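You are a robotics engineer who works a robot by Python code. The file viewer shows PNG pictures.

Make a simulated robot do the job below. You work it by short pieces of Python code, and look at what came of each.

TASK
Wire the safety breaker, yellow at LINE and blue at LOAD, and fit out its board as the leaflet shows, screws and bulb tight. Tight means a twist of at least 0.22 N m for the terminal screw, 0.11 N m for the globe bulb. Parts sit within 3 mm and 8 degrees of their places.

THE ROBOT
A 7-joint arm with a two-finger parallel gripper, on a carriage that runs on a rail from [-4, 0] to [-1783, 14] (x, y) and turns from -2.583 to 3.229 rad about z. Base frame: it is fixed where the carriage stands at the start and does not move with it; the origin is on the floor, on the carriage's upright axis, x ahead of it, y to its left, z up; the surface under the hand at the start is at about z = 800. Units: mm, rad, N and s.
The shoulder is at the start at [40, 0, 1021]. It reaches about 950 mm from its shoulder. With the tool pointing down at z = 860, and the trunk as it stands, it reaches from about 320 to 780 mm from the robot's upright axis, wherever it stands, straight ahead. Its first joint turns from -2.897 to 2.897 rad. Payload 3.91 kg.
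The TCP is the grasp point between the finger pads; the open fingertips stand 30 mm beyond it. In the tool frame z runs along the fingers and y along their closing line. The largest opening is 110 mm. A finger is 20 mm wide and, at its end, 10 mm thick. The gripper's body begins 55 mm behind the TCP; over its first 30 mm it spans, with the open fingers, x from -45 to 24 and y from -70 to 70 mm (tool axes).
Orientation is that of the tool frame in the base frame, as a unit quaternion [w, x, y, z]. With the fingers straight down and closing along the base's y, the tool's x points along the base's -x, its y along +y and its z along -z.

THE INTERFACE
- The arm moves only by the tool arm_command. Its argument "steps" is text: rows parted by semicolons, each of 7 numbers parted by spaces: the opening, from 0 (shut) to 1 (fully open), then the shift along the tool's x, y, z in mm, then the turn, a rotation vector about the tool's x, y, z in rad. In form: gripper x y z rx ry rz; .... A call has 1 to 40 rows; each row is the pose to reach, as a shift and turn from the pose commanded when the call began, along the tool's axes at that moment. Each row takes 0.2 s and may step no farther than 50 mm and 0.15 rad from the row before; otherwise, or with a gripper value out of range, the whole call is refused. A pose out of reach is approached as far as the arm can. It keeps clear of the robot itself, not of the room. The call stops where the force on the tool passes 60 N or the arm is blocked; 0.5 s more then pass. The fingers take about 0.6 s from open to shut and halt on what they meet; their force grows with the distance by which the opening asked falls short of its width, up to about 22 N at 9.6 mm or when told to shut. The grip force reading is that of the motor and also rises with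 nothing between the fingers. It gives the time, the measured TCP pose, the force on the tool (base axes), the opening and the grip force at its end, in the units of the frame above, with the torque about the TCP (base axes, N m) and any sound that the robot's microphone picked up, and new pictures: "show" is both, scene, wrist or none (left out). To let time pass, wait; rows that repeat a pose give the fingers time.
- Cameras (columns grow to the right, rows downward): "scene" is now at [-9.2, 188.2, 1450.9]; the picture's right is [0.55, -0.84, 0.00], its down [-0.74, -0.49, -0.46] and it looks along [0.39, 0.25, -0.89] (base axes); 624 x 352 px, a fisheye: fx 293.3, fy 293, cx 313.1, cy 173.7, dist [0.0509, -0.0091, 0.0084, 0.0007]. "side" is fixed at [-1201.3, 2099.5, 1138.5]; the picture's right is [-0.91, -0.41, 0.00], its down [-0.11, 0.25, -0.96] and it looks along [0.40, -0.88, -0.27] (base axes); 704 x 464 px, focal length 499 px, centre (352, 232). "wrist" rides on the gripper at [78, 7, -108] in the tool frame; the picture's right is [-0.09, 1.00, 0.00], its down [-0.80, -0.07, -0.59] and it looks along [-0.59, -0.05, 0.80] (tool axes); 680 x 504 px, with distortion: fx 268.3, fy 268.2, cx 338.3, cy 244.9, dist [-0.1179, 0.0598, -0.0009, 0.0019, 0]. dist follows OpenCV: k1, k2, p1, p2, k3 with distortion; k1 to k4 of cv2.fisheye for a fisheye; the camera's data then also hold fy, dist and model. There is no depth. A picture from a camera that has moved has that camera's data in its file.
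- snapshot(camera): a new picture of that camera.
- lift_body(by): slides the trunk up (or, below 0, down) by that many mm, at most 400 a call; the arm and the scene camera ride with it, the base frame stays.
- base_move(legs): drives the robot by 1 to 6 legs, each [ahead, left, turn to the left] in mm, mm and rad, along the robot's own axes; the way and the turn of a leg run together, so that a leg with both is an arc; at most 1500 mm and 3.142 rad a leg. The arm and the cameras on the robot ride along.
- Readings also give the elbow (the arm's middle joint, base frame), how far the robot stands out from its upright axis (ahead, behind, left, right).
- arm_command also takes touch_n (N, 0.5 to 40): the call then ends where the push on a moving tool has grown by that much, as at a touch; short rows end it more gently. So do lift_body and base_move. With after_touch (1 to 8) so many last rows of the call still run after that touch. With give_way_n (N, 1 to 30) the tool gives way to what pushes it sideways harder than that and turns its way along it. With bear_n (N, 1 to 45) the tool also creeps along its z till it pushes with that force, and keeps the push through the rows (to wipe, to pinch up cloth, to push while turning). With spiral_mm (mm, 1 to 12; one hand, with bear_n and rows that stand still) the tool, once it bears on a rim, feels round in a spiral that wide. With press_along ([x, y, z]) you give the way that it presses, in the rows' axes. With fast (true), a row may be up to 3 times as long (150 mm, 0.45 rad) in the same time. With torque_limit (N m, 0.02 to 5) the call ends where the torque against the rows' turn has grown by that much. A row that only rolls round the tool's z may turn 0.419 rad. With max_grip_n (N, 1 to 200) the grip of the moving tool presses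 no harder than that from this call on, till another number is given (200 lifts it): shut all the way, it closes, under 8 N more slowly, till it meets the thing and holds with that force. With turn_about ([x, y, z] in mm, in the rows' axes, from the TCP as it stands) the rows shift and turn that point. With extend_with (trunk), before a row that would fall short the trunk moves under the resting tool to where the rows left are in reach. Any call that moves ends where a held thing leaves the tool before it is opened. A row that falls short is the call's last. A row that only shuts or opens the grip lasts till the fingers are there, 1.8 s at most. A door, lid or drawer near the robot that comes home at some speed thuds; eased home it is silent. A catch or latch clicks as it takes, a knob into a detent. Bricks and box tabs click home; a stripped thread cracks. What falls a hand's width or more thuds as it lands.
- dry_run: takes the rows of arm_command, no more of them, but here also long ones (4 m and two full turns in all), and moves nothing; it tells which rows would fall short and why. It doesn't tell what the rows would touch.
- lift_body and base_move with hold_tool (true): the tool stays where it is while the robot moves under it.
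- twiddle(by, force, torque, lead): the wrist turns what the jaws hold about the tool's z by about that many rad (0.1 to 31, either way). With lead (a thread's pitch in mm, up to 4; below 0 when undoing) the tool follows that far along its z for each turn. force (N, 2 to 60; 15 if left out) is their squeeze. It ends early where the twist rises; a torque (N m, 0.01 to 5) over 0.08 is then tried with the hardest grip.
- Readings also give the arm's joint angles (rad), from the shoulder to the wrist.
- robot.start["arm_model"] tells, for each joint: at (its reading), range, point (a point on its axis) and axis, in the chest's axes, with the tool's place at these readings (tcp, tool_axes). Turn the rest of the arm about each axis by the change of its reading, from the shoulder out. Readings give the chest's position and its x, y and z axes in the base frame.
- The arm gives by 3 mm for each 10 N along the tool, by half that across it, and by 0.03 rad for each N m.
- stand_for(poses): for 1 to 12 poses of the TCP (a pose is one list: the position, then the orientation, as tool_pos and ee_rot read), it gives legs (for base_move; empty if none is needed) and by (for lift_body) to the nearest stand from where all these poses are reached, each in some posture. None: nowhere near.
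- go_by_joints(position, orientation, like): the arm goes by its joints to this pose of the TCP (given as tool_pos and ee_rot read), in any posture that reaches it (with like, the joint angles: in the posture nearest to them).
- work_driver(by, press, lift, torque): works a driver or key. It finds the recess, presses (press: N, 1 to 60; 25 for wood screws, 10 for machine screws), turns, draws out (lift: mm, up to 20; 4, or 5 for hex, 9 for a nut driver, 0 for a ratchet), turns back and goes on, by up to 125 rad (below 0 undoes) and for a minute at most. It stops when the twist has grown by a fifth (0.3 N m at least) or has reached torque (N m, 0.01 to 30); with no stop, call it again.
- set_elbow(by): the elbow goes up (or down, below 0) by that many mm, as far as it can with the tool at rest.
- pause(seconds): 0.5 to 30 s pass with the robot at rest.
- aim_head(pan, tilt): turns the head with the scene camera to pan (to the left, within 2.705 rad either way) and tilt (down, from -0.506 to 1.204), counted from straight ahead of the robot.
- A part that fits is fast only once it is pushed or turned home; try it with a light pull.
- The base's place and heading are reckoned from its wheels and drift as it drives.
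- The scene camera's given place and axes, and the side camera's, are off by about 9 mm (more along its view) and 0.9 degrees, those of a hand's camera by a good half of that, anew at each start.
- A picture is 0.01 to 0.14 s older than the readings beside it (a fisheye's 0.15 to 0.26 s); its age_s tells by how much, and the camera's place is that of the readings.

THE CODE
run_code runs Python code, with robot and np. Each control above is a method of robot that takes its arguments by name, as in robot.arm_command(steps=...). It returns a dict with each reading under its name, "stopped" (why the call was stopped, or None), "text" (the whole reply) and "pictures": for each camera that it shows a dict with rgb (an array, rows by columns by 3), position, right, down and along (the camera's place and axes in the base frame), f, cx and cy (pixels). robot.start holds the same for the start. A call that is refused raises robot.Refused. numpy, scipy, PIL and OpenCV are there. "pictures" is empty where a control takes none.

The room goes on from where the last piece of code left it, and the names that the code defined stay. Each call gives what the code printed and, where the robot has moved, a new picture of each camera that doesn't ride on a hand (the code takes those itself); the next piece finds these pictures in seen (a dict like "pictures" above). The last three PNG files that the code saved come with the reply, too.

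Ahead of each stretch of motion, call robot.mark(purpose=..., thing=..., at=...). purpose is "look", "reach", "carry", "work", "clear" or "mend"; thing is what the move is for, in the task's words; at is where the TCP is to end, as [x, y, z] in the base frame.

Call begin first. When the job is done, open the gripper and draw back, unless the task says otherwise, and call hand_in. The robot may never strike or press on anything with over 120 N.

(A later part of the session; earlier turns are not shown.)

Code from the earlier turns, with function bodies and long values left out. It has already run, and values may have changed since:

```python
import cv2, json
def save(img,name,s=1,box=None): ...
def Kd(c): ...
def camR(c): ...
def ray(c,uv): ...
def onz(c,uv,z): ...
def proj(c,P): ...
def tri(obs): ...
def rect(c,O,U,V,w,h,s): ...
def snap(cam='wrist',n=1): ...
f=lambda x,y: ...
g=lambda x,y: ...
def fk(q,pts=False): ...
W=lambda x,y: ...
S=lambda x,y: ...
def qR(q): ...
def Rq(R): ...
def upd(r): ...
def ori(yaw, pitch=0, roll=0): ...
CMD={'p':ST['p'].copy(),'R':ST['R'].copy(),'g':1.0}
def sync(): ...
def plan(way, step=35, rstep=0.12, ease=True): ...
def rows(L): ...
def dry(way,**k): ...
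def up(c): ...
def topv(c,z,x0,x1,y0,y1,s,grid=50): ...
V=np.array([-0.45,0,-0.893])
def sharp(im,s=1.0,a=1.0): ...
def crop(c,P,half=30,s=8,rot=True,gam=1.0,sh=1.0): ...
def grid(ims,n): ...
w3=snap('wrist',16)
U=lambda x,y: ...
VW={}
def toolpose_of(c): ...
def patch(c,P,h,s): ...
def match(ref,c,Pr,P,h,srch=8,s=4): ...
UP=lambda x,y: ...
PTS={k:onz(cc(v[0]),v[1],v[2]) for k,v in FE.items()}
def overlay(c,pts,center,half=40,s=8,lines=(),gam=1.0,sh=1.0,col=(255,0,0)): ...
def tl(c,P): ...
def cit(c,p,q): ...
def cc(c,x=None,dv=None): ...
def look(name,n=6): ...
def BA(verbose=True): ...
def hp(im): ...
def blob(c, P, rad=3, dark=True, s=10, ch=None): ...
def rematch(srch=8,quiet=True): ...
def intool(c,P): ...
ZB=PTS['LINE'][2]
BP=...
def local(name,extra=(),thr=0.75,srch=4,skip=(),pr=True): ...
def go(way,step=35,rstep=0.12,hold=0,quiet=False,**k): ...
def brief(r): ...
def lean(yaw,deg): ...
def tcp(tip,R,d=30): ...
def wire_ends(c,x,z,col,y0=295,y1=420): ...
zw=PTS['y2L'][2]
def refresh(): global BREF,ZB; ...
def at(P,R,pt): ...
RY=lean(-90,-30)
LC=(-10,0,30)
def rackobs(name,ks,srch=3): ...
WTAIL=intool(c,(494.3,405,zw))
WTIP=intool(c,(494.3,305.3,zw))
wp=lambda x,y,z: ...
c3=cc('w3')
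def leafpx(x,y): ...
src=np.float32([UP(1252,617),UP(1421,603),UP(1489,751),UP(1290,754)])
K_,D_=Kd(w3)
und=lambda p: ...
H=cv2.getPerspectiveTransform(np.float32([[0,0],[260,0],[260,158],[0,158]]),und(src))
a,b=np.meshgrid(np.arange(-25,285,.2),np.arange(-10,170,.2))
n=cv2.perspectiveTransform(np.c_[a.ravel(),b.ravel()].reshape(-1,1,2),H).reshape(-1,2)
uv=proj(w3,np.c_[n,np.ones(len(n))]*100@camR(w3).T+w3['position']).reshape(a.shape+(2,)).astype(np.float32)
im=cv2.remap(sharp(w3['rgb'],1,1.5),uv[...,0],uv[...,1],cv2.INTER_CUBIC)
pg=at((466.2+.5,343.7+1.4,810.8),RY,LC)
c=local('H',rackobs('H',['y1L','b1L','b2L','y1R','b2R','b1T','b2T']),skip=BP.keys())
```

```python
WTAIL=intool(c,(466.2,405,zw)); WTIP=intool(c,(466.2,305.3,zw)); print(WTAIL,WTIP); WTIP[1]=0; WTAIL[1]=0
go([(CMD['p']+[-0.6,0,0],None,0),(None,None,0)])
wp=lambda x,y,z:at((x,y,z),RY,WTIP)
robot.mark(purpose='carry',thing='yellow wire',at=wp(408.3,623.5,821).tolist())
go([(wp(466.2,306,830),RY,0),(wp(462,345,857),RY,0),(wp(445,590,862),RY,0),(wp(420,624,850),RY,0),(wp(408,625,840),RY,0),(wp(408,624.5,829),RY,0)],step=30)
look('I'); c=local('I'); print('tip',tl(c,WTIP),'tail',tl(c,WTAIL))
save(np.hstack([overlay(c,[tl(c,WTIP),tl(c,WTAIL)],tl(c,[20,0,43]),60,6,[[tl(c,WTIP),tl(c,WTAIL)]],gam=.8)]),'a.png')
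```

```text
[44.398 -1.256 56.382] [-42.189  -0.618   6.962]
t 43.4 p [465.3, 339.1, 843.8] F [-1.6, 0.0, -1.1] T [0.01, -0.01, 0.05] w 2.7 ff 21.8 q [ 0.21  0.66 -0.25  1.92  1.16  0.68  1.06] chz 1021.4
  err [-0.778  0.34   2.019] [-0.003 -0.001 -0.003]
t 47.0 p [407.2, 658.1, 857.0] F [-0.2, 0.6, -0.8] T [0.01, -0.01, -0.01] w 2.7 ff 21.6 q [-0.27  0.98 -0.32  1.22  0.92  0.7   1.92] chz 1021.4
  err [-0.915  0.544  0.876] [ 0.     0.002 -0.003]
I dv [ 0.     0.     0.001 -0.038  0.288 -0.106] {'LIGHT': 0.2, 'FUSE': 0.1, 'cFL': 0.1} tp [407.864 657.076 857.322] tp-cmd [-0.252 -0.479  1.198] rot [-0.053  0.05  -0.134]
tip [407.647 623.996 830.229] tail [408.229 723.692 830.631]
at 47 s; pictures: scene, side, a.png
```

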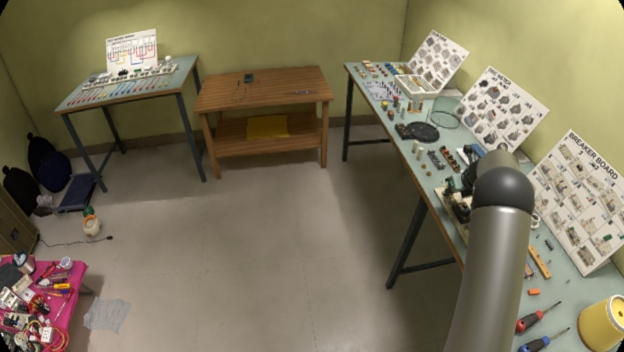

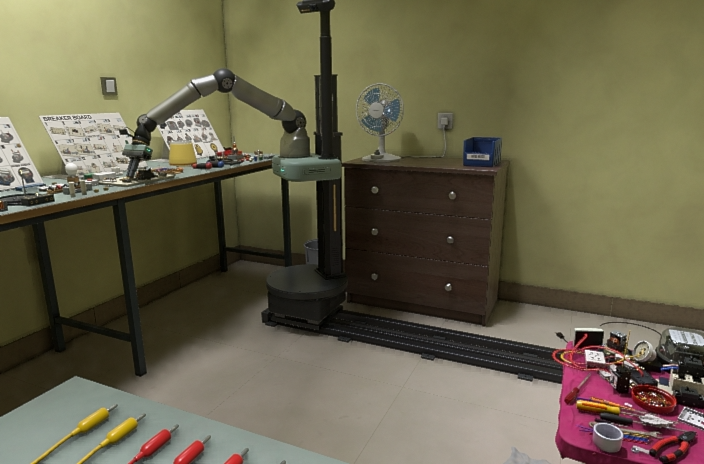

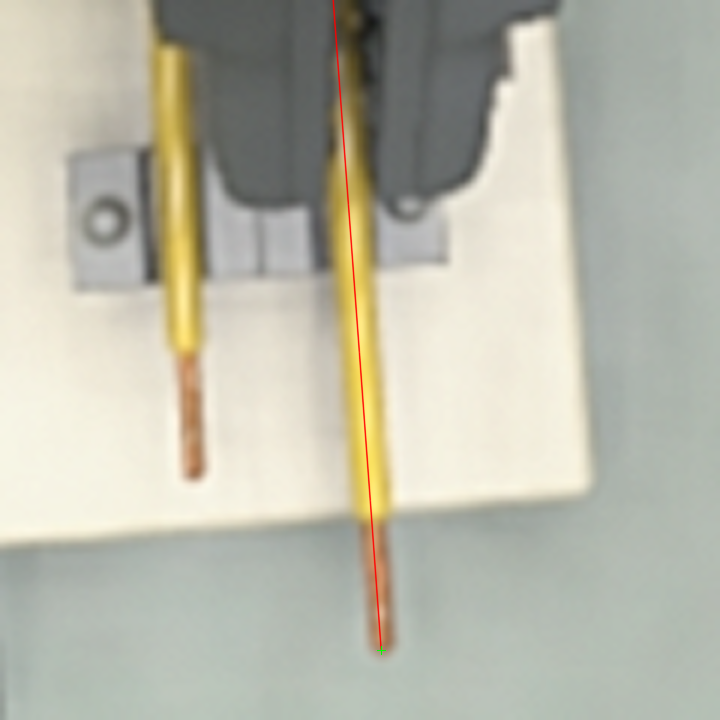

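```python
robot.mark(purpose='work',thing='yellow wire',at=wp(408.1,608,821).tolist())
off=CMD['p']-c['tp']
wq=lambda x,y,z:wp(x,y,z)+off
r=go([(wq(408.1,622.2,826),None,0),(wq(408.1,621.9,821.6),None,0),(wq(408.1,620,820.9),None,0),(wq(408.1,605,820.9),None,0)],step=2.5,touch_n=6)
look('I2'); c=local('I2'); print('tip',tl(c,WTIP),'tail',tl(c,WTAIL))
save(np.hstack([overlay(c,[tl(c,WTIP),tl(c,WTAIL)],tl(c,[20,0,43]),60,6,[],gam=.8)]),'a.png')
```

```text
t 49.9 p [407.8, 642.7, 848.9] F [1.1, 0.4, 0.7] T [0.0, -0.02, -0.01] w 2.7 ff 22.1 q [-0.25  0.95 -0.3   1.3   0.94  0.66  1.86] chz 1021.4
  > stopped in row 11: the force on the tool changed by as much as was asked; the commanded pose now lies on the row's line, as far along as the tool got
  err [-0.667  0.     2.074] [ 0.001  0.001 -0.005]
I2 dv [-0.     0.    -0.     0.24  -0.672 -0.082] {'LIGHT': 0.1, 'FUSE': 0.2, 'cFL': 0.1} tp [407.922 640.893 848.829] tp-cmd [-0.545 -1.807  2.004] rot [ 0.015  0.072 -0.085]
tip [407.724 607.845 821.697] tail [408.22  707.54  822.217]
at 50 s; pictures: scene, side, a.png
```

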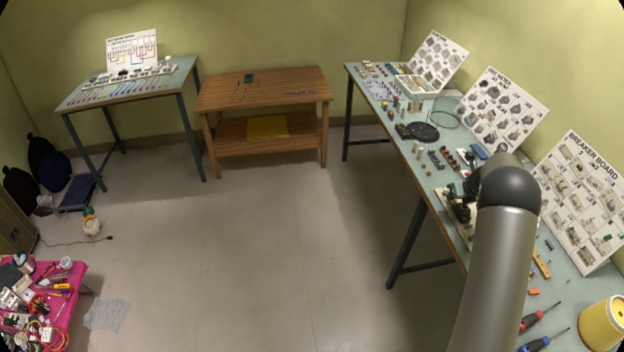

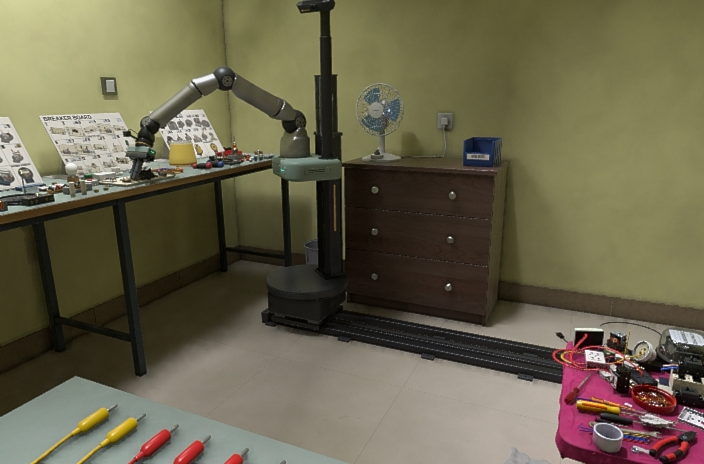

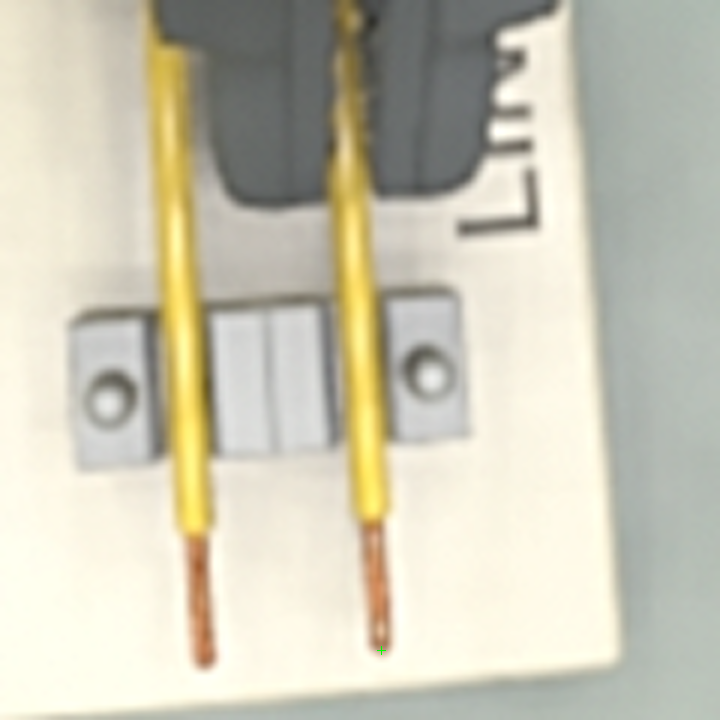

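```python
robot.mark(purpose='clear',thing='yellow wire',at=[410,645,895])
go([(CMD['p']+[0,0,0.5],None,0.066),(None,None,0.066)],quiet=True)
go([(CMD['p']+[0,2,14],None,0.066),(CMD['p']+[5,3,46],None,0.2)],step=15,quiet=True)
look('I3'); c=local('I3'); a=overlay(c,[(425.2,707.9,821),(408.2,707.9,821)],(417,660,821),80,4,[],gam=.8)
ims=[crop(cc(v),p,16,10,gam=.8) for v,p in [('E',(603.5,369.5,816)),('E',(642,340,806)),('E',(666,258,806)),('F',(603.5,369.5,816)),('F',(642,340,806)),('B',(593,213,806)),('B',(573,134,806)),('w2',(593,213,806))]]
save(np.hstack([a,grid(ims,4)]),'a.png')
```

```text
I3 dv [-0.     0.     0.    -0.234 -0.338 -0.439] {'FUSE': 0.1, 'cFL': 0.1} tp [413.498 643.82  895.476] tp-cmd [ 0.031 -1.88   2.15 ] rot [-0.005  0.087 -0.125]
at 52 s; pictures: scene, side, a.png
```

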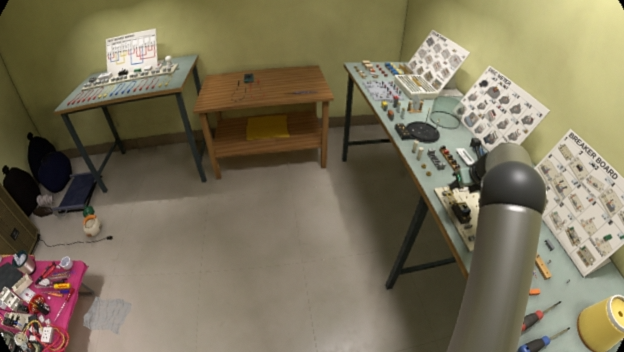

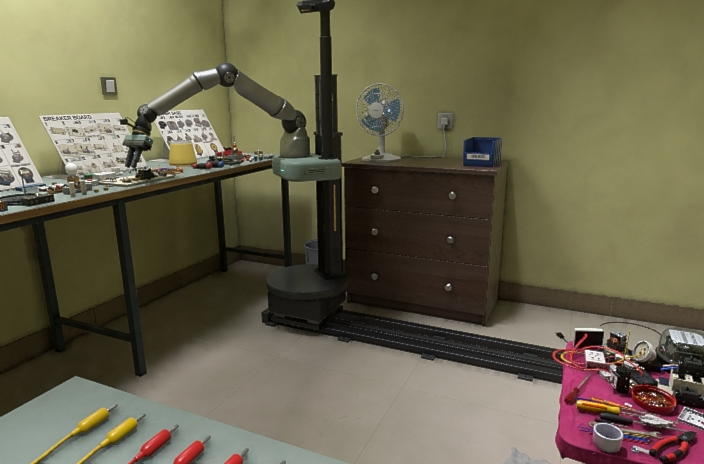

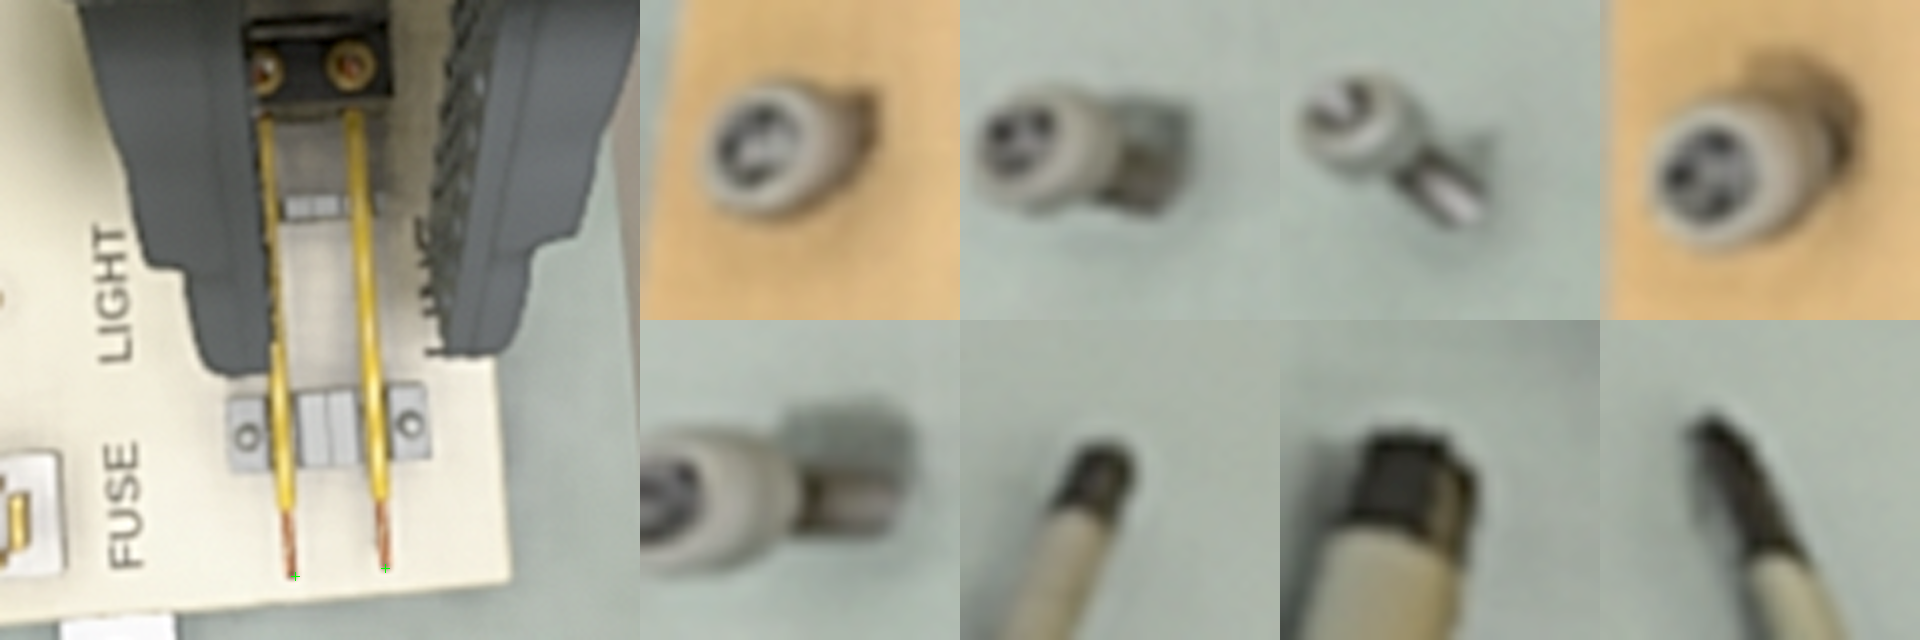

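```python
def circ(C,r,n=25,U=(1,0,0),V=(0,1,0)):
    t=np.linspace(0,2*np.pi,n); return np.array(C,float)+r*(np.outer(np.cos(t),U)+np.outer(np.sin(t),V))
def screwL(x,y,zt,hr=3.9,hh=4.5,L=14.5,sr=2): return [circ((x,y,zt),hr),circ((x,y,zt-hh),hr),circ((x,y,zt-L),sr)]
def unc(c,center,half,s,xy):
    # pixel of the picture for a point in a (rotated) crop
    u,v=proj(c,center) if len(center)==3 else center; u,v=int(round(u)),int(round(v)); n=2*half*s
    return np.array([u-half+(n-1-xy[0]+.5)/s-.5,v-half+(n-1-xy[1]+.5)/s-.5])
print(tri([(cc('E'),unc(cc('E'),(603.5,369.5,816),16,10,(119,150))),(cc('F'),unc(cc('F'),(603.5,369.5,816),16,10,(103,177)))]))
SC={'S1':[603.5,369.5,818],'S2':[642,340,813],'S3':[666,258,813],'S4':[668,438,813]}
ims=[]
for k,vs in dict(S1=['E','F','A','w2'],S2=['E','F','A','w2'],S3=['E','B','A','w2'],S4=['w1','w2','E','F']).items():
    for v in vs: ims.append(overlay(cc(v),[],np.array(SC[k])-[0,0,5],18,9,screwL(*SC[k]),gam=.8))
save(grid(ims,4),'a.png')
```

```text
(array([603.049, 369.815, 820.939]), [array([0.3, 0.1]), array([-0.4, -0.1])])
at 52 s; pictures: a.png
```

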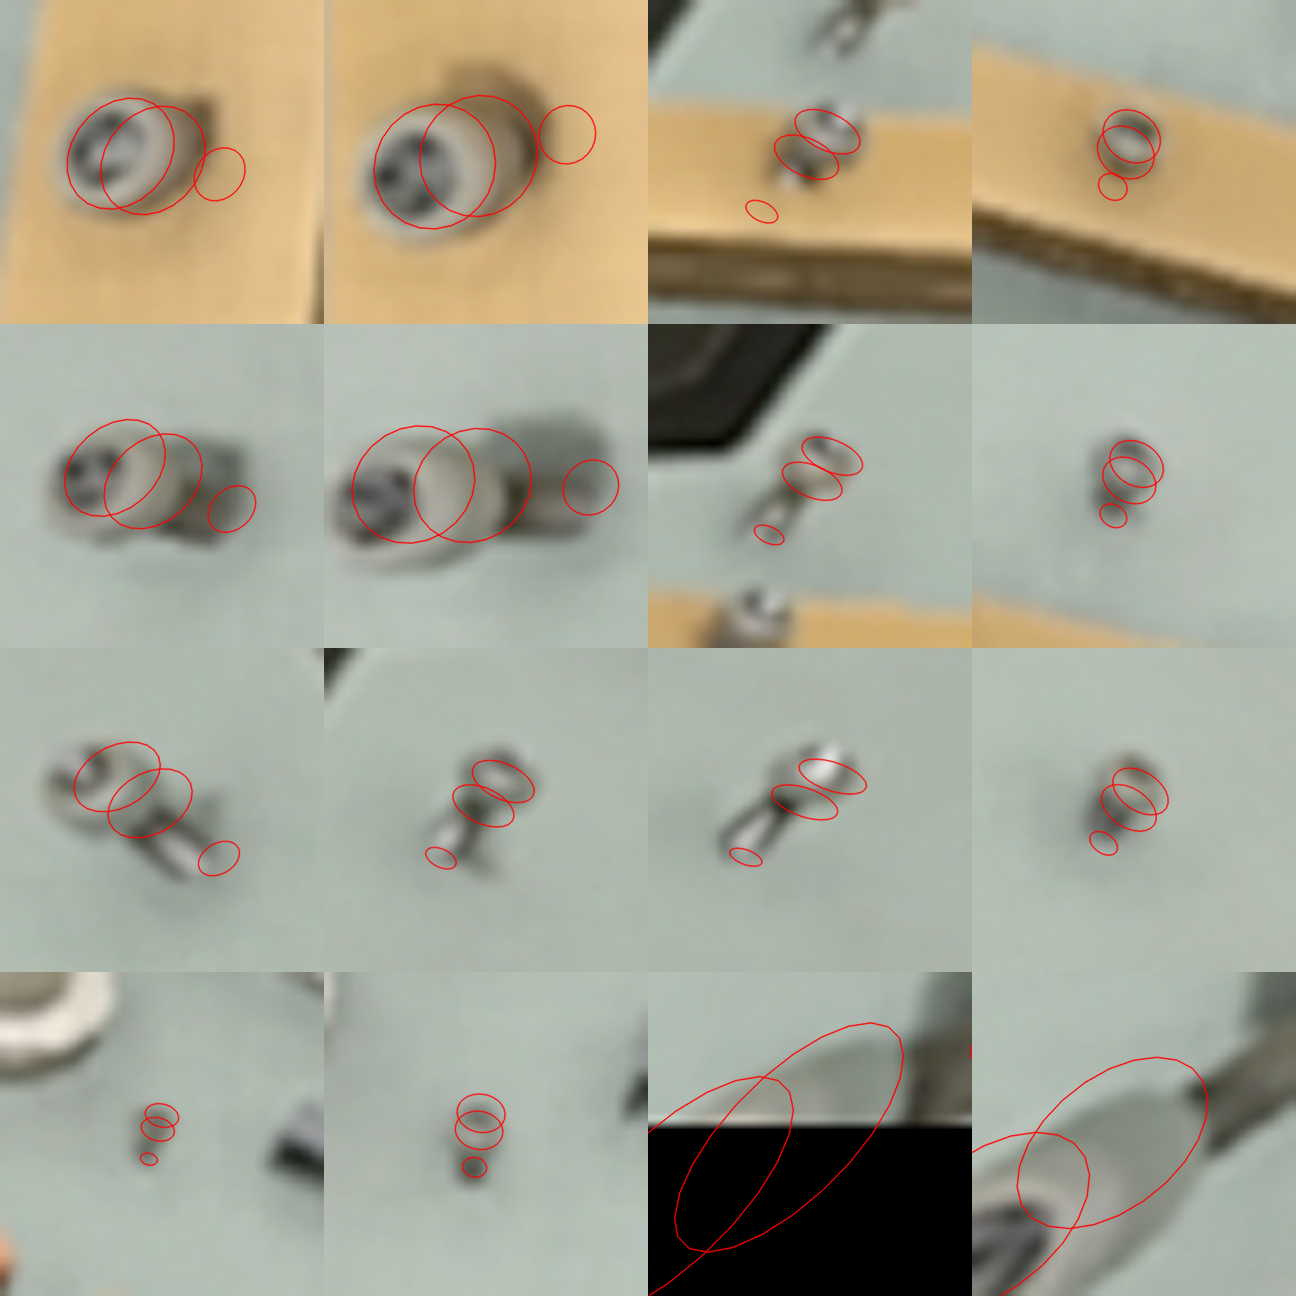

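```python
def boxL(x0,x1,y0,y1,z0,z1):
    r=lambda z:[(x0,y0,z),(x1,y0,z),(x1,y1,z),(x0,y1,z),(x0,y0,z)]
    return [r(z0),r(z1)]+[[(x,y,z0),(x,y,z1)] for x in (x0,x1) for y in (y0,y1)]
cx,cy=416.3,586.1
Ls=boxL(cx-16.8,cx+16.8,cy-35,cy+35,ZB,832.9)+boxL(cx-16.8,cx+16.8,cy-20.5,cy+20.5,832.9,844.5)
save(np.hstack([overlay(cc(v),[],(cx,cy+dy,832),h,s,Ls,gam=.55) for v,dy,h,s in [('C3',0,75,5),('D',0,62,6)]][:1]+[np.pad(overlay(cc('D'),[],(cx,cy,832),62,6,Ls,gam=.55),((0,6),(0,0),(0,0)))]),'a.png')
```

```text
at 52 s; pictures: a.png
```

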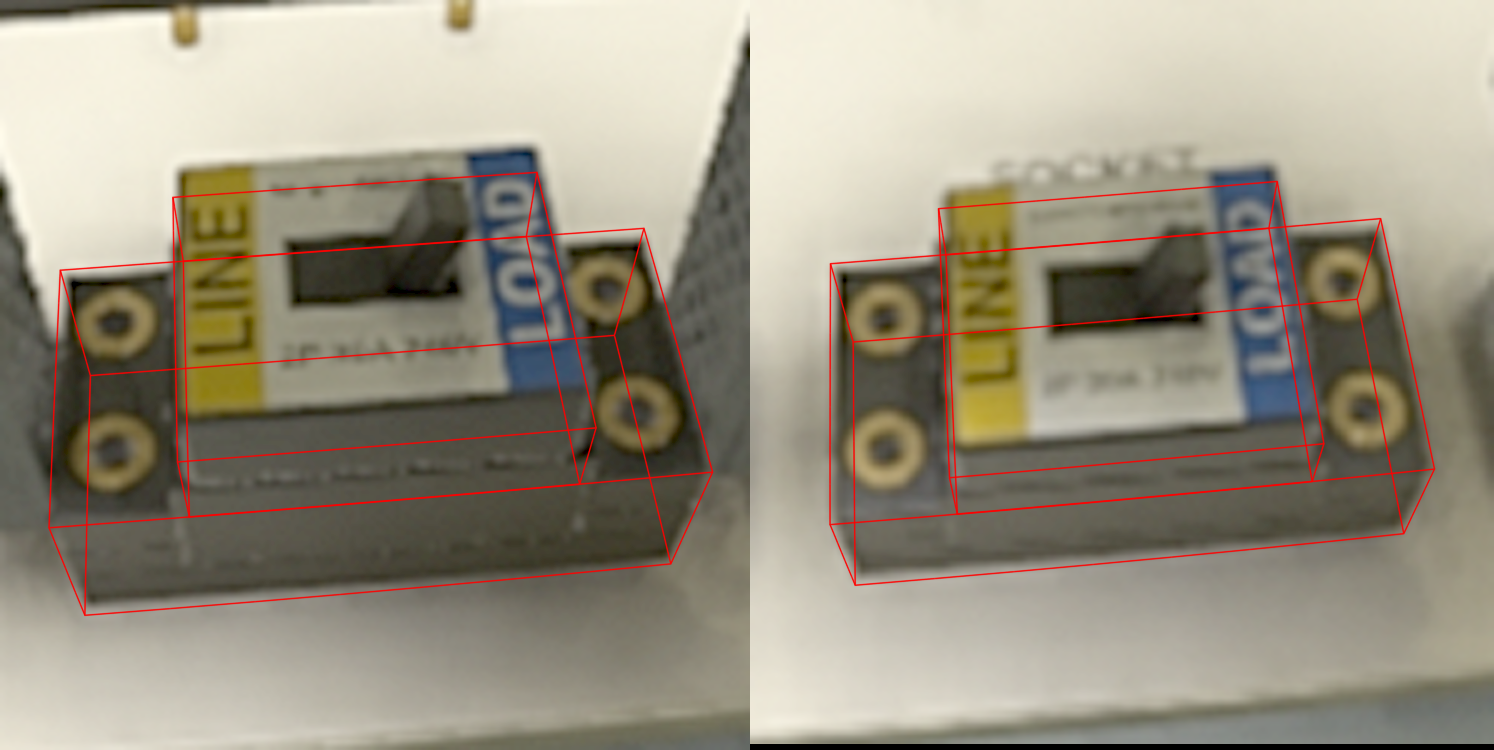

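```python
c=cc('C3'); px=[unc(c,(cx,cy,832),75,5,p) for p in [(180,170),(535,149),(590,385),(181,418)]]
for z in (848,850,852): Q=onz(c,px,z); print(z,Q.mean(0),(Q-[cx,cy,0])[:,:2].round(1).tolist())
px=[unc(c,(cx,cy,832),75,5,p) for p in [(170,490),(595,458)]]
for z in (834,836,838): Q=onz(c,px,z); print(z,(Q-[cx,cy,0])[:,:2].round(1).tolist())
px=[unc(c,(cx,cy,832),75,5,p) for p in [(68,280),(637,236),(90,601),(667,550)]]
print(onz(c,px[:2],832.6)-[cx,cy,0],onz(c,px[2:],ZB)-[cx,cy,0])
print(tri([(cc('C3'),unc(cc('C3'),(cx,cy,832),75,5,(447,203))),(cc('D'),unc(cc('D'),(cx,cy,832),62,6,(1192-750,255)))]))
save(np.hstack([crop(cc('I3'),(416,615,833),22,12,gam=.6),crop(cc('w2'),(603,340,811),22,12,gam=.8)]),'a.png')
```

```text
848 [417.947 585.859 848.   ] [[17.6, 19.3], [17.1, -20.0], [-14.0, -20.0], [-14.1, 19.7]]
850 [416.434 586.04  850.   ] [[15.8, 19.1], [15.3, -19.5], [-15.3, -19.4], [-15.3, 19.5]]
852 [414.922 586.221 852.   ] [[14.0, 19.0], [13.5, -18.9], [-16.5, -18.9], [-16.5, 19.3]]
834 [[-14.1, 22.3], [-14.5, -22.5]]
836 [[-15.2, 22.1], [-15.6, -22.0]]
838 [[-16.3, 21.9], [-16.7, -21.5]]
[[ 15.419  34.037 832.6  ]
 [ 15.858 -34.035 832.6  ]] [[-15.108  34.37  810.099]
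 [-15.024 -34.99  810.099]]
(array([414.904, 579.198, 861.88 ]), [array([-0.3, -0. ]), array([0.2, 0. ])])
at 52 s; pictures: a.png
```

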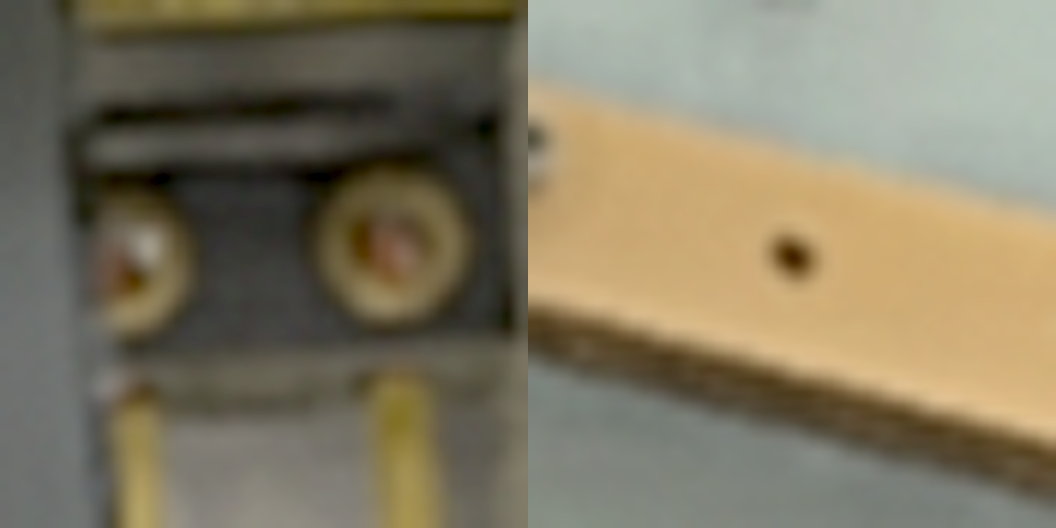

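```python
RV=lean(-90,0); SP=np.array([-5,0,25.7])   # head top in the tool
S1=np.array([603.2,369.7,820.5])
robot.mark(purpose='reach',thing='terminal screw',at=at(S1,RV,SP).tolist())
go([((480,560,905),lean(-90,-20),0.18),(at(S1+[-8,8,40],RV,SP),RV,0.16),(at(S1+[0,0,12],RV,SP),RV,0.16)],step=35)
look('J')
def holes(name,ks=('h1','h3','h4')):
    c=cc(name); return [(k,PTS[k],proj(c,blob(c,PTS[k],4.5))) for k in ks]
c=local('J',holes('J',('h1',))+rackobs('J',['b1L','b2L','b1R','b2R']),skip=BP.keys()); print(tl(c,SP))
save(overlay(c,[S1],tl(c,[0,0,35]),70,6,screwL(*S1)+screwL(643.3,341.3,813.5),gam=.8),'a.png')
```

```text
t 54.7 p [601.2, 374.3, 860.4] F [0.7, 0.8, -0.2] T [-0.02, 0.01, -0.01] w 17.4 ff 0.0 q [ 0.04  1.04 -0.56  1.09  0.53  1.15  1.84] chz 1021.4
  err [-2.017 -0.4    2.2  ] [ 0.001  0.001 -0.002]
J dv [0.    0.001 0.001 0.79  1.096 1.328] {'h1': 0.7, 'b1L': 0.6} tp [603.36  373.761 862.48 ] tp-cmd [ 0.143 -0.939  4.28 ] rot [-0.015  0.073 -0.017]
[603.309 368.754 836.781]
at 55 s; pictures: scene, side, a.png
```

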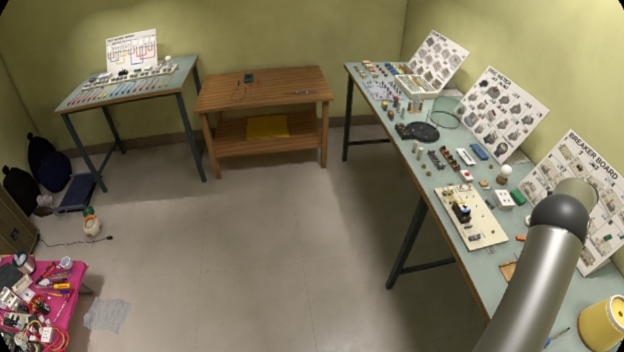

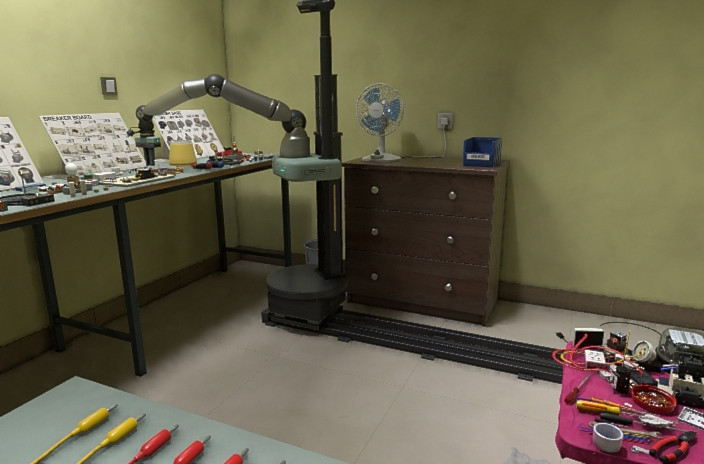

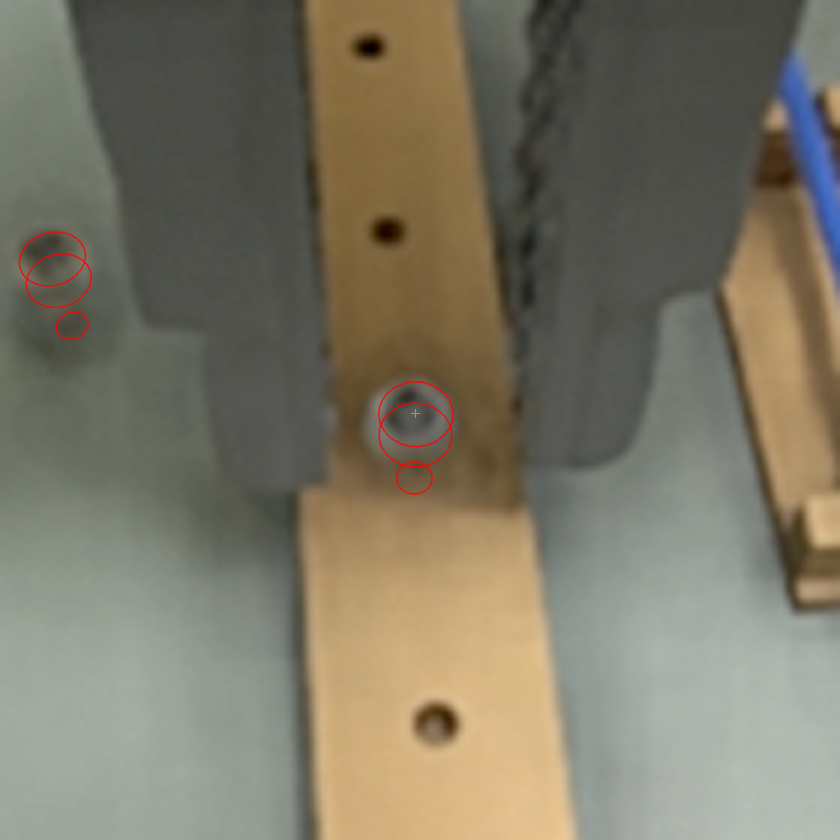

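```python
CMD['p']=CMD['p']+[-0.5,-0.5,2.0]; VW['J']['cmd']=CMD['p'].copy()
c=local('J',holes('J')+rackobs('J',['b1L','b2L']),skip=BP.keys()); print(tl(c,SP))
print('S1 from J',onz(c,unc(cc('J'),tl(c,[0,0,35]),70,6,(409,410)),820.5))
S1=np.array([603.6,369.6,820.5])
off=CMD['p']-c['tp']; pg=at(S1,RV,SP)+off
go([(pg,RV,0.13)],step=8,quiet=True)
look('J2'); c=local('J2',holes('J2',('h1','h3')),skip=BP.keys()); print(intool(c,S1))
a=overlay(c,[S1],tl(c,[0,0,30]),45,7,screwL(*S1),gam=.6)
save(a,'a.png')
```

```text
J dv [0.    0.001 0.    0.459 1.008 0.607] {'h1': 0.9, 'h3': 0.1, 'h4': 0.1, 'b1L': 1.1} tp [603.03  373.673 861.758] tp-cmd [ 0.313 -0.527  1.558] rot [-0.01   0.081 -0.053]
[602.972 368.669 836.059]
S1 from J [603.544 369.574 820.5  ]
J2 dv [-0.    -0.    -0.001  0.053  0.889  0.514] {'h1': 0.4, 'h3': 0.6} tp [604.086 374.97  844.291] tp-cmd [ 0.781 -0.158 -0.35 ] rot [ 0.003  0.132 -0.097]
[-5.373 -0.403 23.792]
at 56 s; pictures: scene, side, a.png
```

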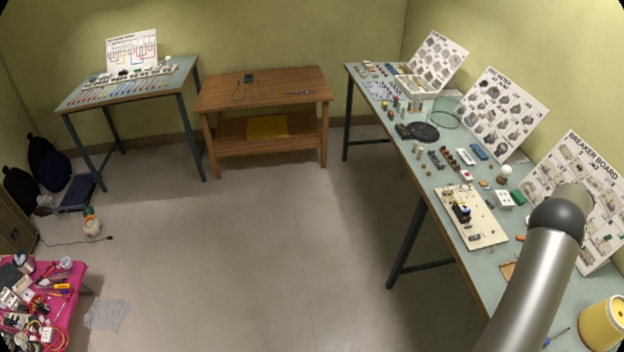

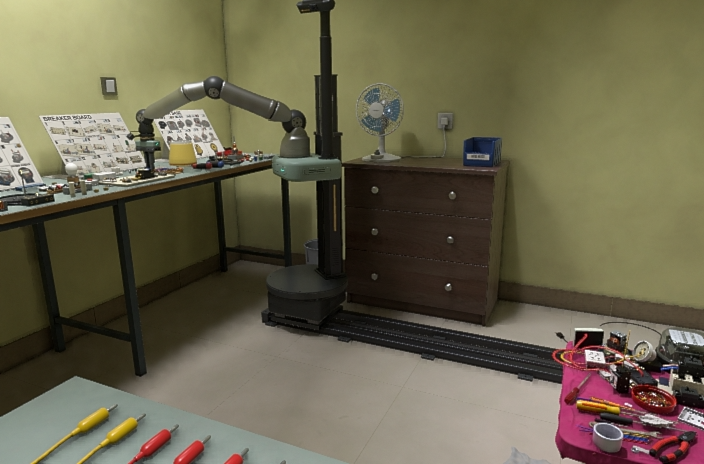

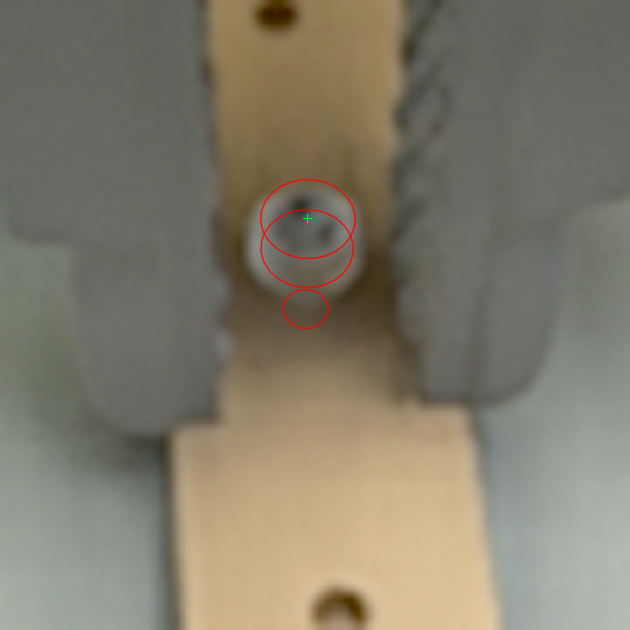

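```python
go([(CMD['p']+[-0.4,0,0.5],None,0),(None,None,0)])
SPt=np.array([-5.2,0,24.0]); ST1=SPt+[0,0,15]
H1=np.array([424.8,614.5,832.9]); H2=np.array([408.1,614.6,832.9])
robot.mark(purpose='carry',thing='terminal screw',at=at(H1,RV,ST1).tolist())
go([(CMD['p']+[0,0,14],None,0)],step=10,quiet=True)
go([(at((585,400,850),RV,ST1),RV,0),(at((450,605,868),RV,ST1),RV,0),(at(H1+[2,1,26],RV,ST1),RV,0),(at(H1+[0,0,8],RV,ST1),RV,0)],step=30)
look('K'); c=local('K'); print(tl(c,ST1))
def screwT(c,top,hr=4.8,L=15): return [tl(c,circ(top+[0,0,1.5],hr)),tl(c,circ(top+[0,0,4.5],hr)),tl(c,circ(top+[0,0,L],2))]
save(np.hstack([overlay(c,[H1,H2],tl(c,[0,0,36]),36,10,screwT(c,SPt)+[circ(H1,2.2),circ(H2,2.2)],gam=.55),crop(c,tl(c,[0,0,36]),36,10,gam=.55)]),'a.png')
```

```text
t 56.3 p [601.0, 373.7, 845.4] F [0.5, -0.6, 0.7] T [0.01, 0.0, 0.0] w 8.0 ff 21.7 q [ 0.04  1.06 -0.56  1.09  0.54  1.12  1.84] chz 1021.4
  err [-1.905 -1.427  0.258] [ 0.     0.    -0.002]
t 60.2 p [423.0, 618.2, 878.8] F [0.1, -0.6, -0.8] T [0.0, 0.01, -0.03] w 8.0 ff 22.4 q [-0.32  1.15 -0.57  0.78  0.54  1.31  2.35] chz 1021.4
  err [-1.818 -1.5   -1.1  ] [ 0.001  0.001 -0.002]
K dv [ 0.     0.    -0.001 -1.056 -0.411  0.53 ] {'LINE': 0.4, 'LIGHT': 0.2, 'FUSE': 0.5, 'cFL': 0.3} tp [424.321 618.292 878.89 ] tp-cmd [-0.497 -1.408 -1.01 ] rot [ 0.049  0.085 -0.14 ]
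[424.232 613.125 839.885]
at 60 s; pictures: scene, side, a.png
```

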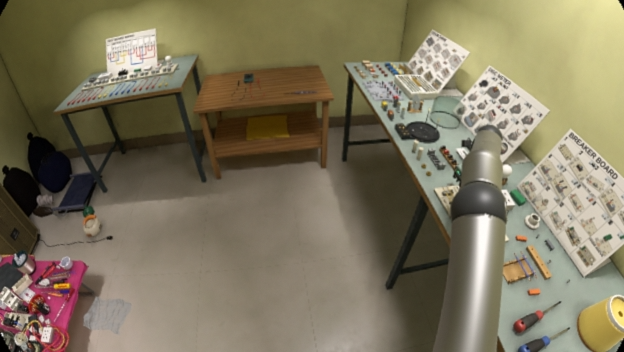

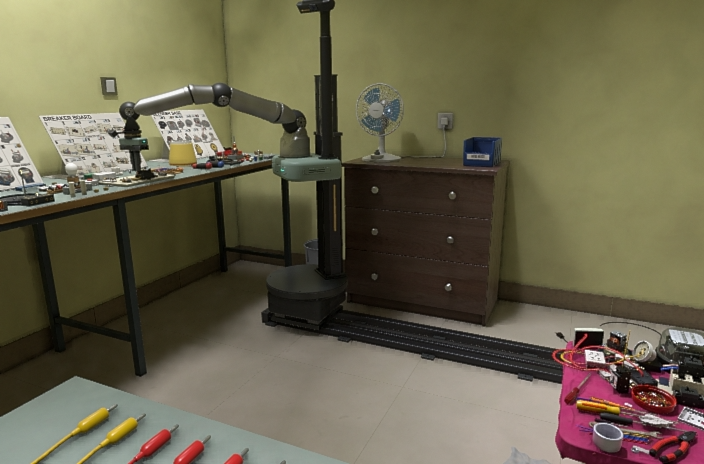

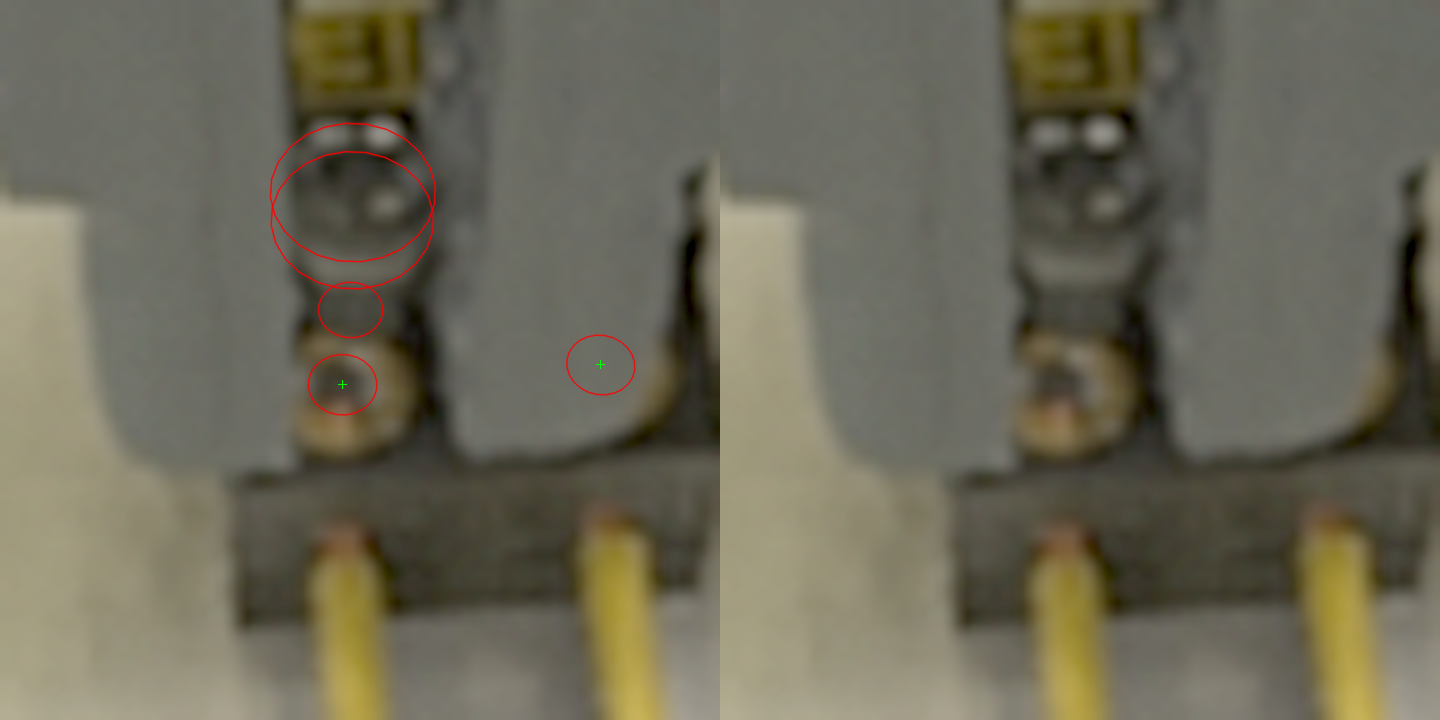

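```python
robot.mark(purpose='work',thing='terminal screw',at=at(H1-[0,0,3],RV,ST1).tolist())
off=CMD['p']-c['tp']
r=go([(at(H1+[0,0,3],RV,ST1)+off,None,0),(at(H1+[0,0,-8],RV,ST1)+off,None,0)],step=1.5,touch_n=3)
look('K2'); c=local('K2'); print(tl(c,ST1)-H1)
save(np.hstack([overlay(c,[H1,H2],tl(c,[0,0,36]),36,8,screwT(c,SPt)+[circ(H1,2.2),circ(H2,2.2)],gam=.55),crop(c,tl(c,[0,0,36]),36,8,gam=.55)]),'a.png')
```

```text
t 62.2 p [425.4, 620.4, 872.8] F [-0.3, 0.2, 0.5] T [0.0, 0.0, -0.01] w 8.0 ff 22.3 q [-0.32  1.17 -0.57  0.76  0.54  1.31  2.35] chz 1021.3
  > stopped in row 8: the force on the tool changed by as much as was asked; the commanded pose now lies on the row's line, as far along as the tool got
  err [ 0.084 -0.708  0.   ] [ 0.001  0.001 -0.002]
K2 dv [ 0.    -0.     0.     0.073  0.421 -0.07 ] {'LINE': 0.3, 'LIGHT': 0.2, 'FUSE': 0.1, 'cFL': 0.2} tp [425.304 620.635 872.178] tp-cmd [-0.012 -0.474 -0.622] rot [ 0.063  0.016 -0.088]
[0.467 0.978 0.272]
at 62 s; pictures: scene, side, a.png
```

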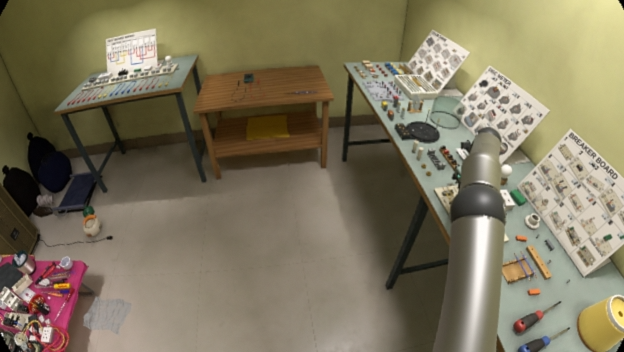

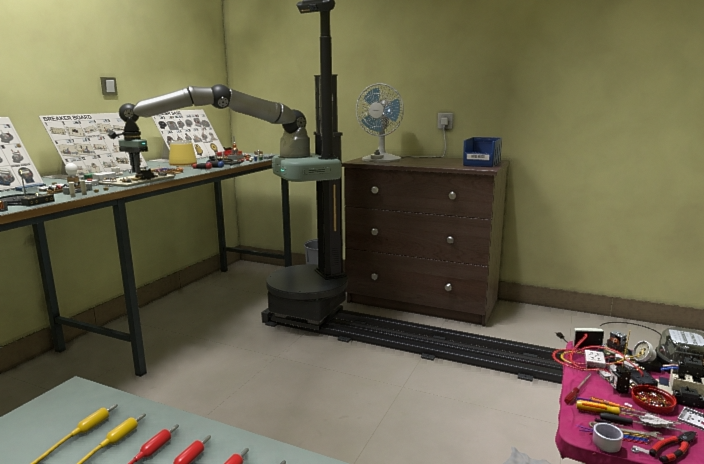

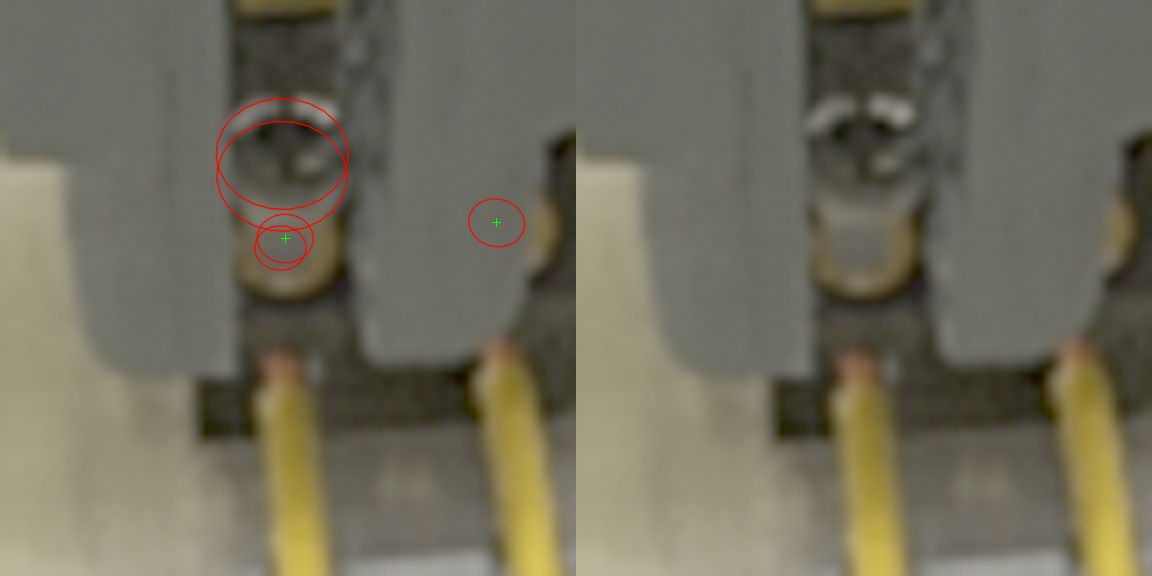

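```python
p=CMD['p']+[-0.5,-1.1,0.3]
r=go([(p,None,0),(p+[0,0,-9],None,0)],step=1.2,touch_n=3)
look('K3'); c=local('K3'); print(tl(c,ST1)-H1)
save(np.hstack([overlay(c,[H1,H2],tl(c,[0,0,36]),36,8,screwT(c,SPt)+[circ(H1,2.2),circ(H2,2.2)],gam=.55),crop(c,tl(c,[0,0,36]),36,8,gam=.55)]),'a.png')
```

```text
t 64.8 p [425.4, 620.5, 865.1] F [0.5, 0.6, 0.2] T [-0.03, -0.01, 0.01] w 8.0 ff 22.4 q [-0.32  1.18 -0.56  0.78  0.54  1.3   2.35] chz 1021.3
  > stopped in row 10: the force on the tool changed by as much as was asked; the commanded pose now lies on the row's line, as far along as the tool got
  err [0.584 0.492 0.   ] [ 0.     0.003 -0.002]
K3 dv [ 0.     0.    -0.002 -0.321 -0.213  0.317] {'LINE': 0.5, 'LIGHT': 0.2, 'FUSE': 0.7, 'cFL': 0.5} tp [425.258 619.567 865.533] tp-cmd [ 0.442 -0.441  0.433] rot [ 0.094  0.195 -0.162]
[ 0.292 -0.068 -6.375]
at 65 s; pictures: scene, side, a.png
```

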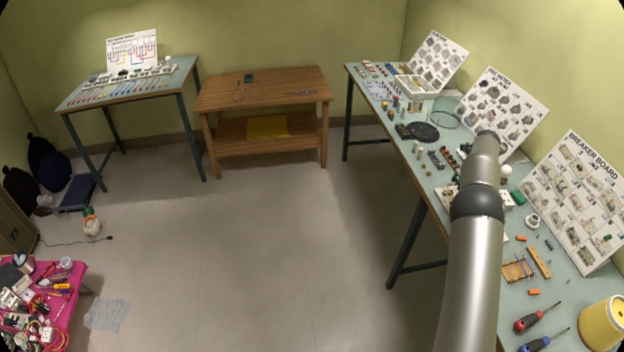

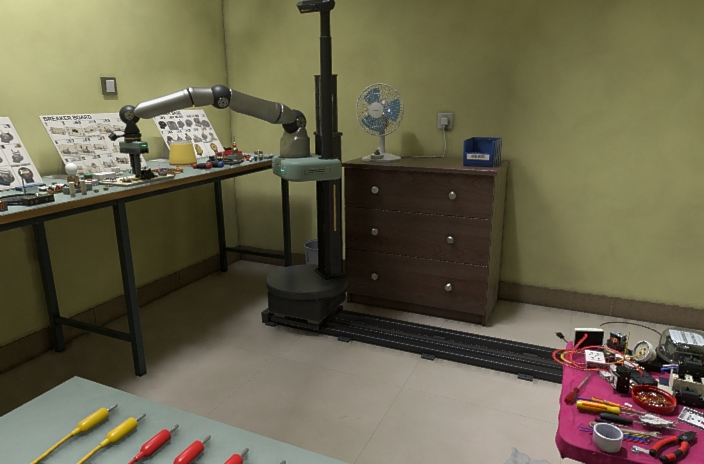

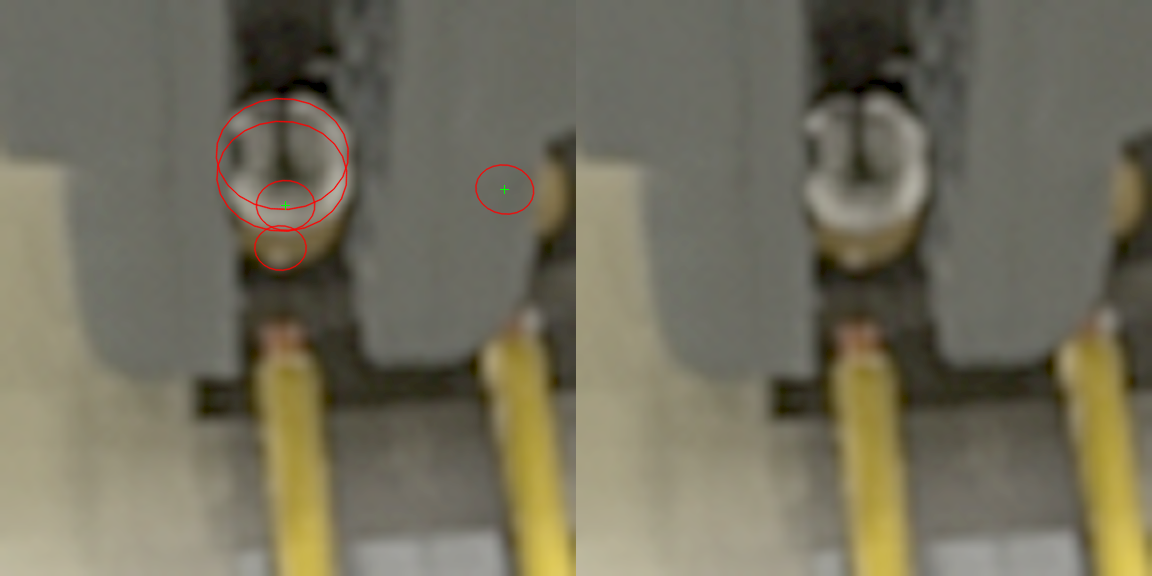

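```python
robot.mark(purpose='clear',thing='terminal screw',at=[425,620,895])
go([(None,None,0.12),(None,None,0.12)],quiet=True)
go([(CMD['p']+[0,0.5,12],None,0.12),(CMD['p']+[6,2,36],None,0.17)],step=12,quiet=True)
look('K4'); c=local('K4'); a=overlay(c,[H1+[0,0,8.5]],H1+[-6,0,0],36,8,[],gam=.6)
RV2=lean(-65,0); SP2=np.array([-6,0,25.5]); S2=np.array([643.5,341.3,813.5])
robot.mark(purpose='reach',thing='terminal screw',at=at(S2,RV2,SP2).tolist())
go([((470,575,908),lean(-85,0),0.17),(at(S2+[-12,14,45],RV2,SP2),RV2,0.17),(at(S2+[0,0,14],RV2,SP2),RV2,0.17)],step=35)
look('L'); c=local('L',holes('L',('h1',)),skip=BP.keys()); print(tl(c,SP2))
def screwL(x,y,zt,hr=4.7,L=15,sr=2): return [circ((x,y,zt-1.5),hr),circ((x,y,zt-4.5),hr),circ((x,y,zt-L),sr)]
save(np.hstack([a,overlay(c,[S2],tl(c,[0,0,35]),48,6,screwL(*S2),gam=.7),crop(c,tl(c,[0,0,35]),144,2)]),'a.png')
```

```text
K4 dv [-0.    -0.001  0.     0.783 -0.679  0.016] {'LINE': 0.3, 'LIGHT': 0.1, 'FUSE': 0.1, 'cFL': 0.2} tp [431.204 621.496 900.034] tp-cmd [ 0.389 -0.512 -1.066] rot [ 0.067  0.165 -0.026]
t 69.9 p [640.2, 346.3, 853.2] F [0.1, 0.9, -0.6] T [0.02, 0.01, 0.03] w 18.1 ff 0.1 q [ 0.18  1.1  -0.46  0.95  0.45  1.18  1.41] chz 1021.4
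  err [-0.783 -0.447  0.2  ] [0.003 0.001 0.   ]
L dv [-0.    -0.    -0.     2.197 -0.517 -0.001] {'h1': 0.1} tp [642.809 346.583 852.043] tp-cmd [ 1.826 -0.164 -0.957] rot [ 0.09   0.054 -0.082]
[645.294 341.173 826.532]
at 70 s; pictures: scene, side, a.png
```

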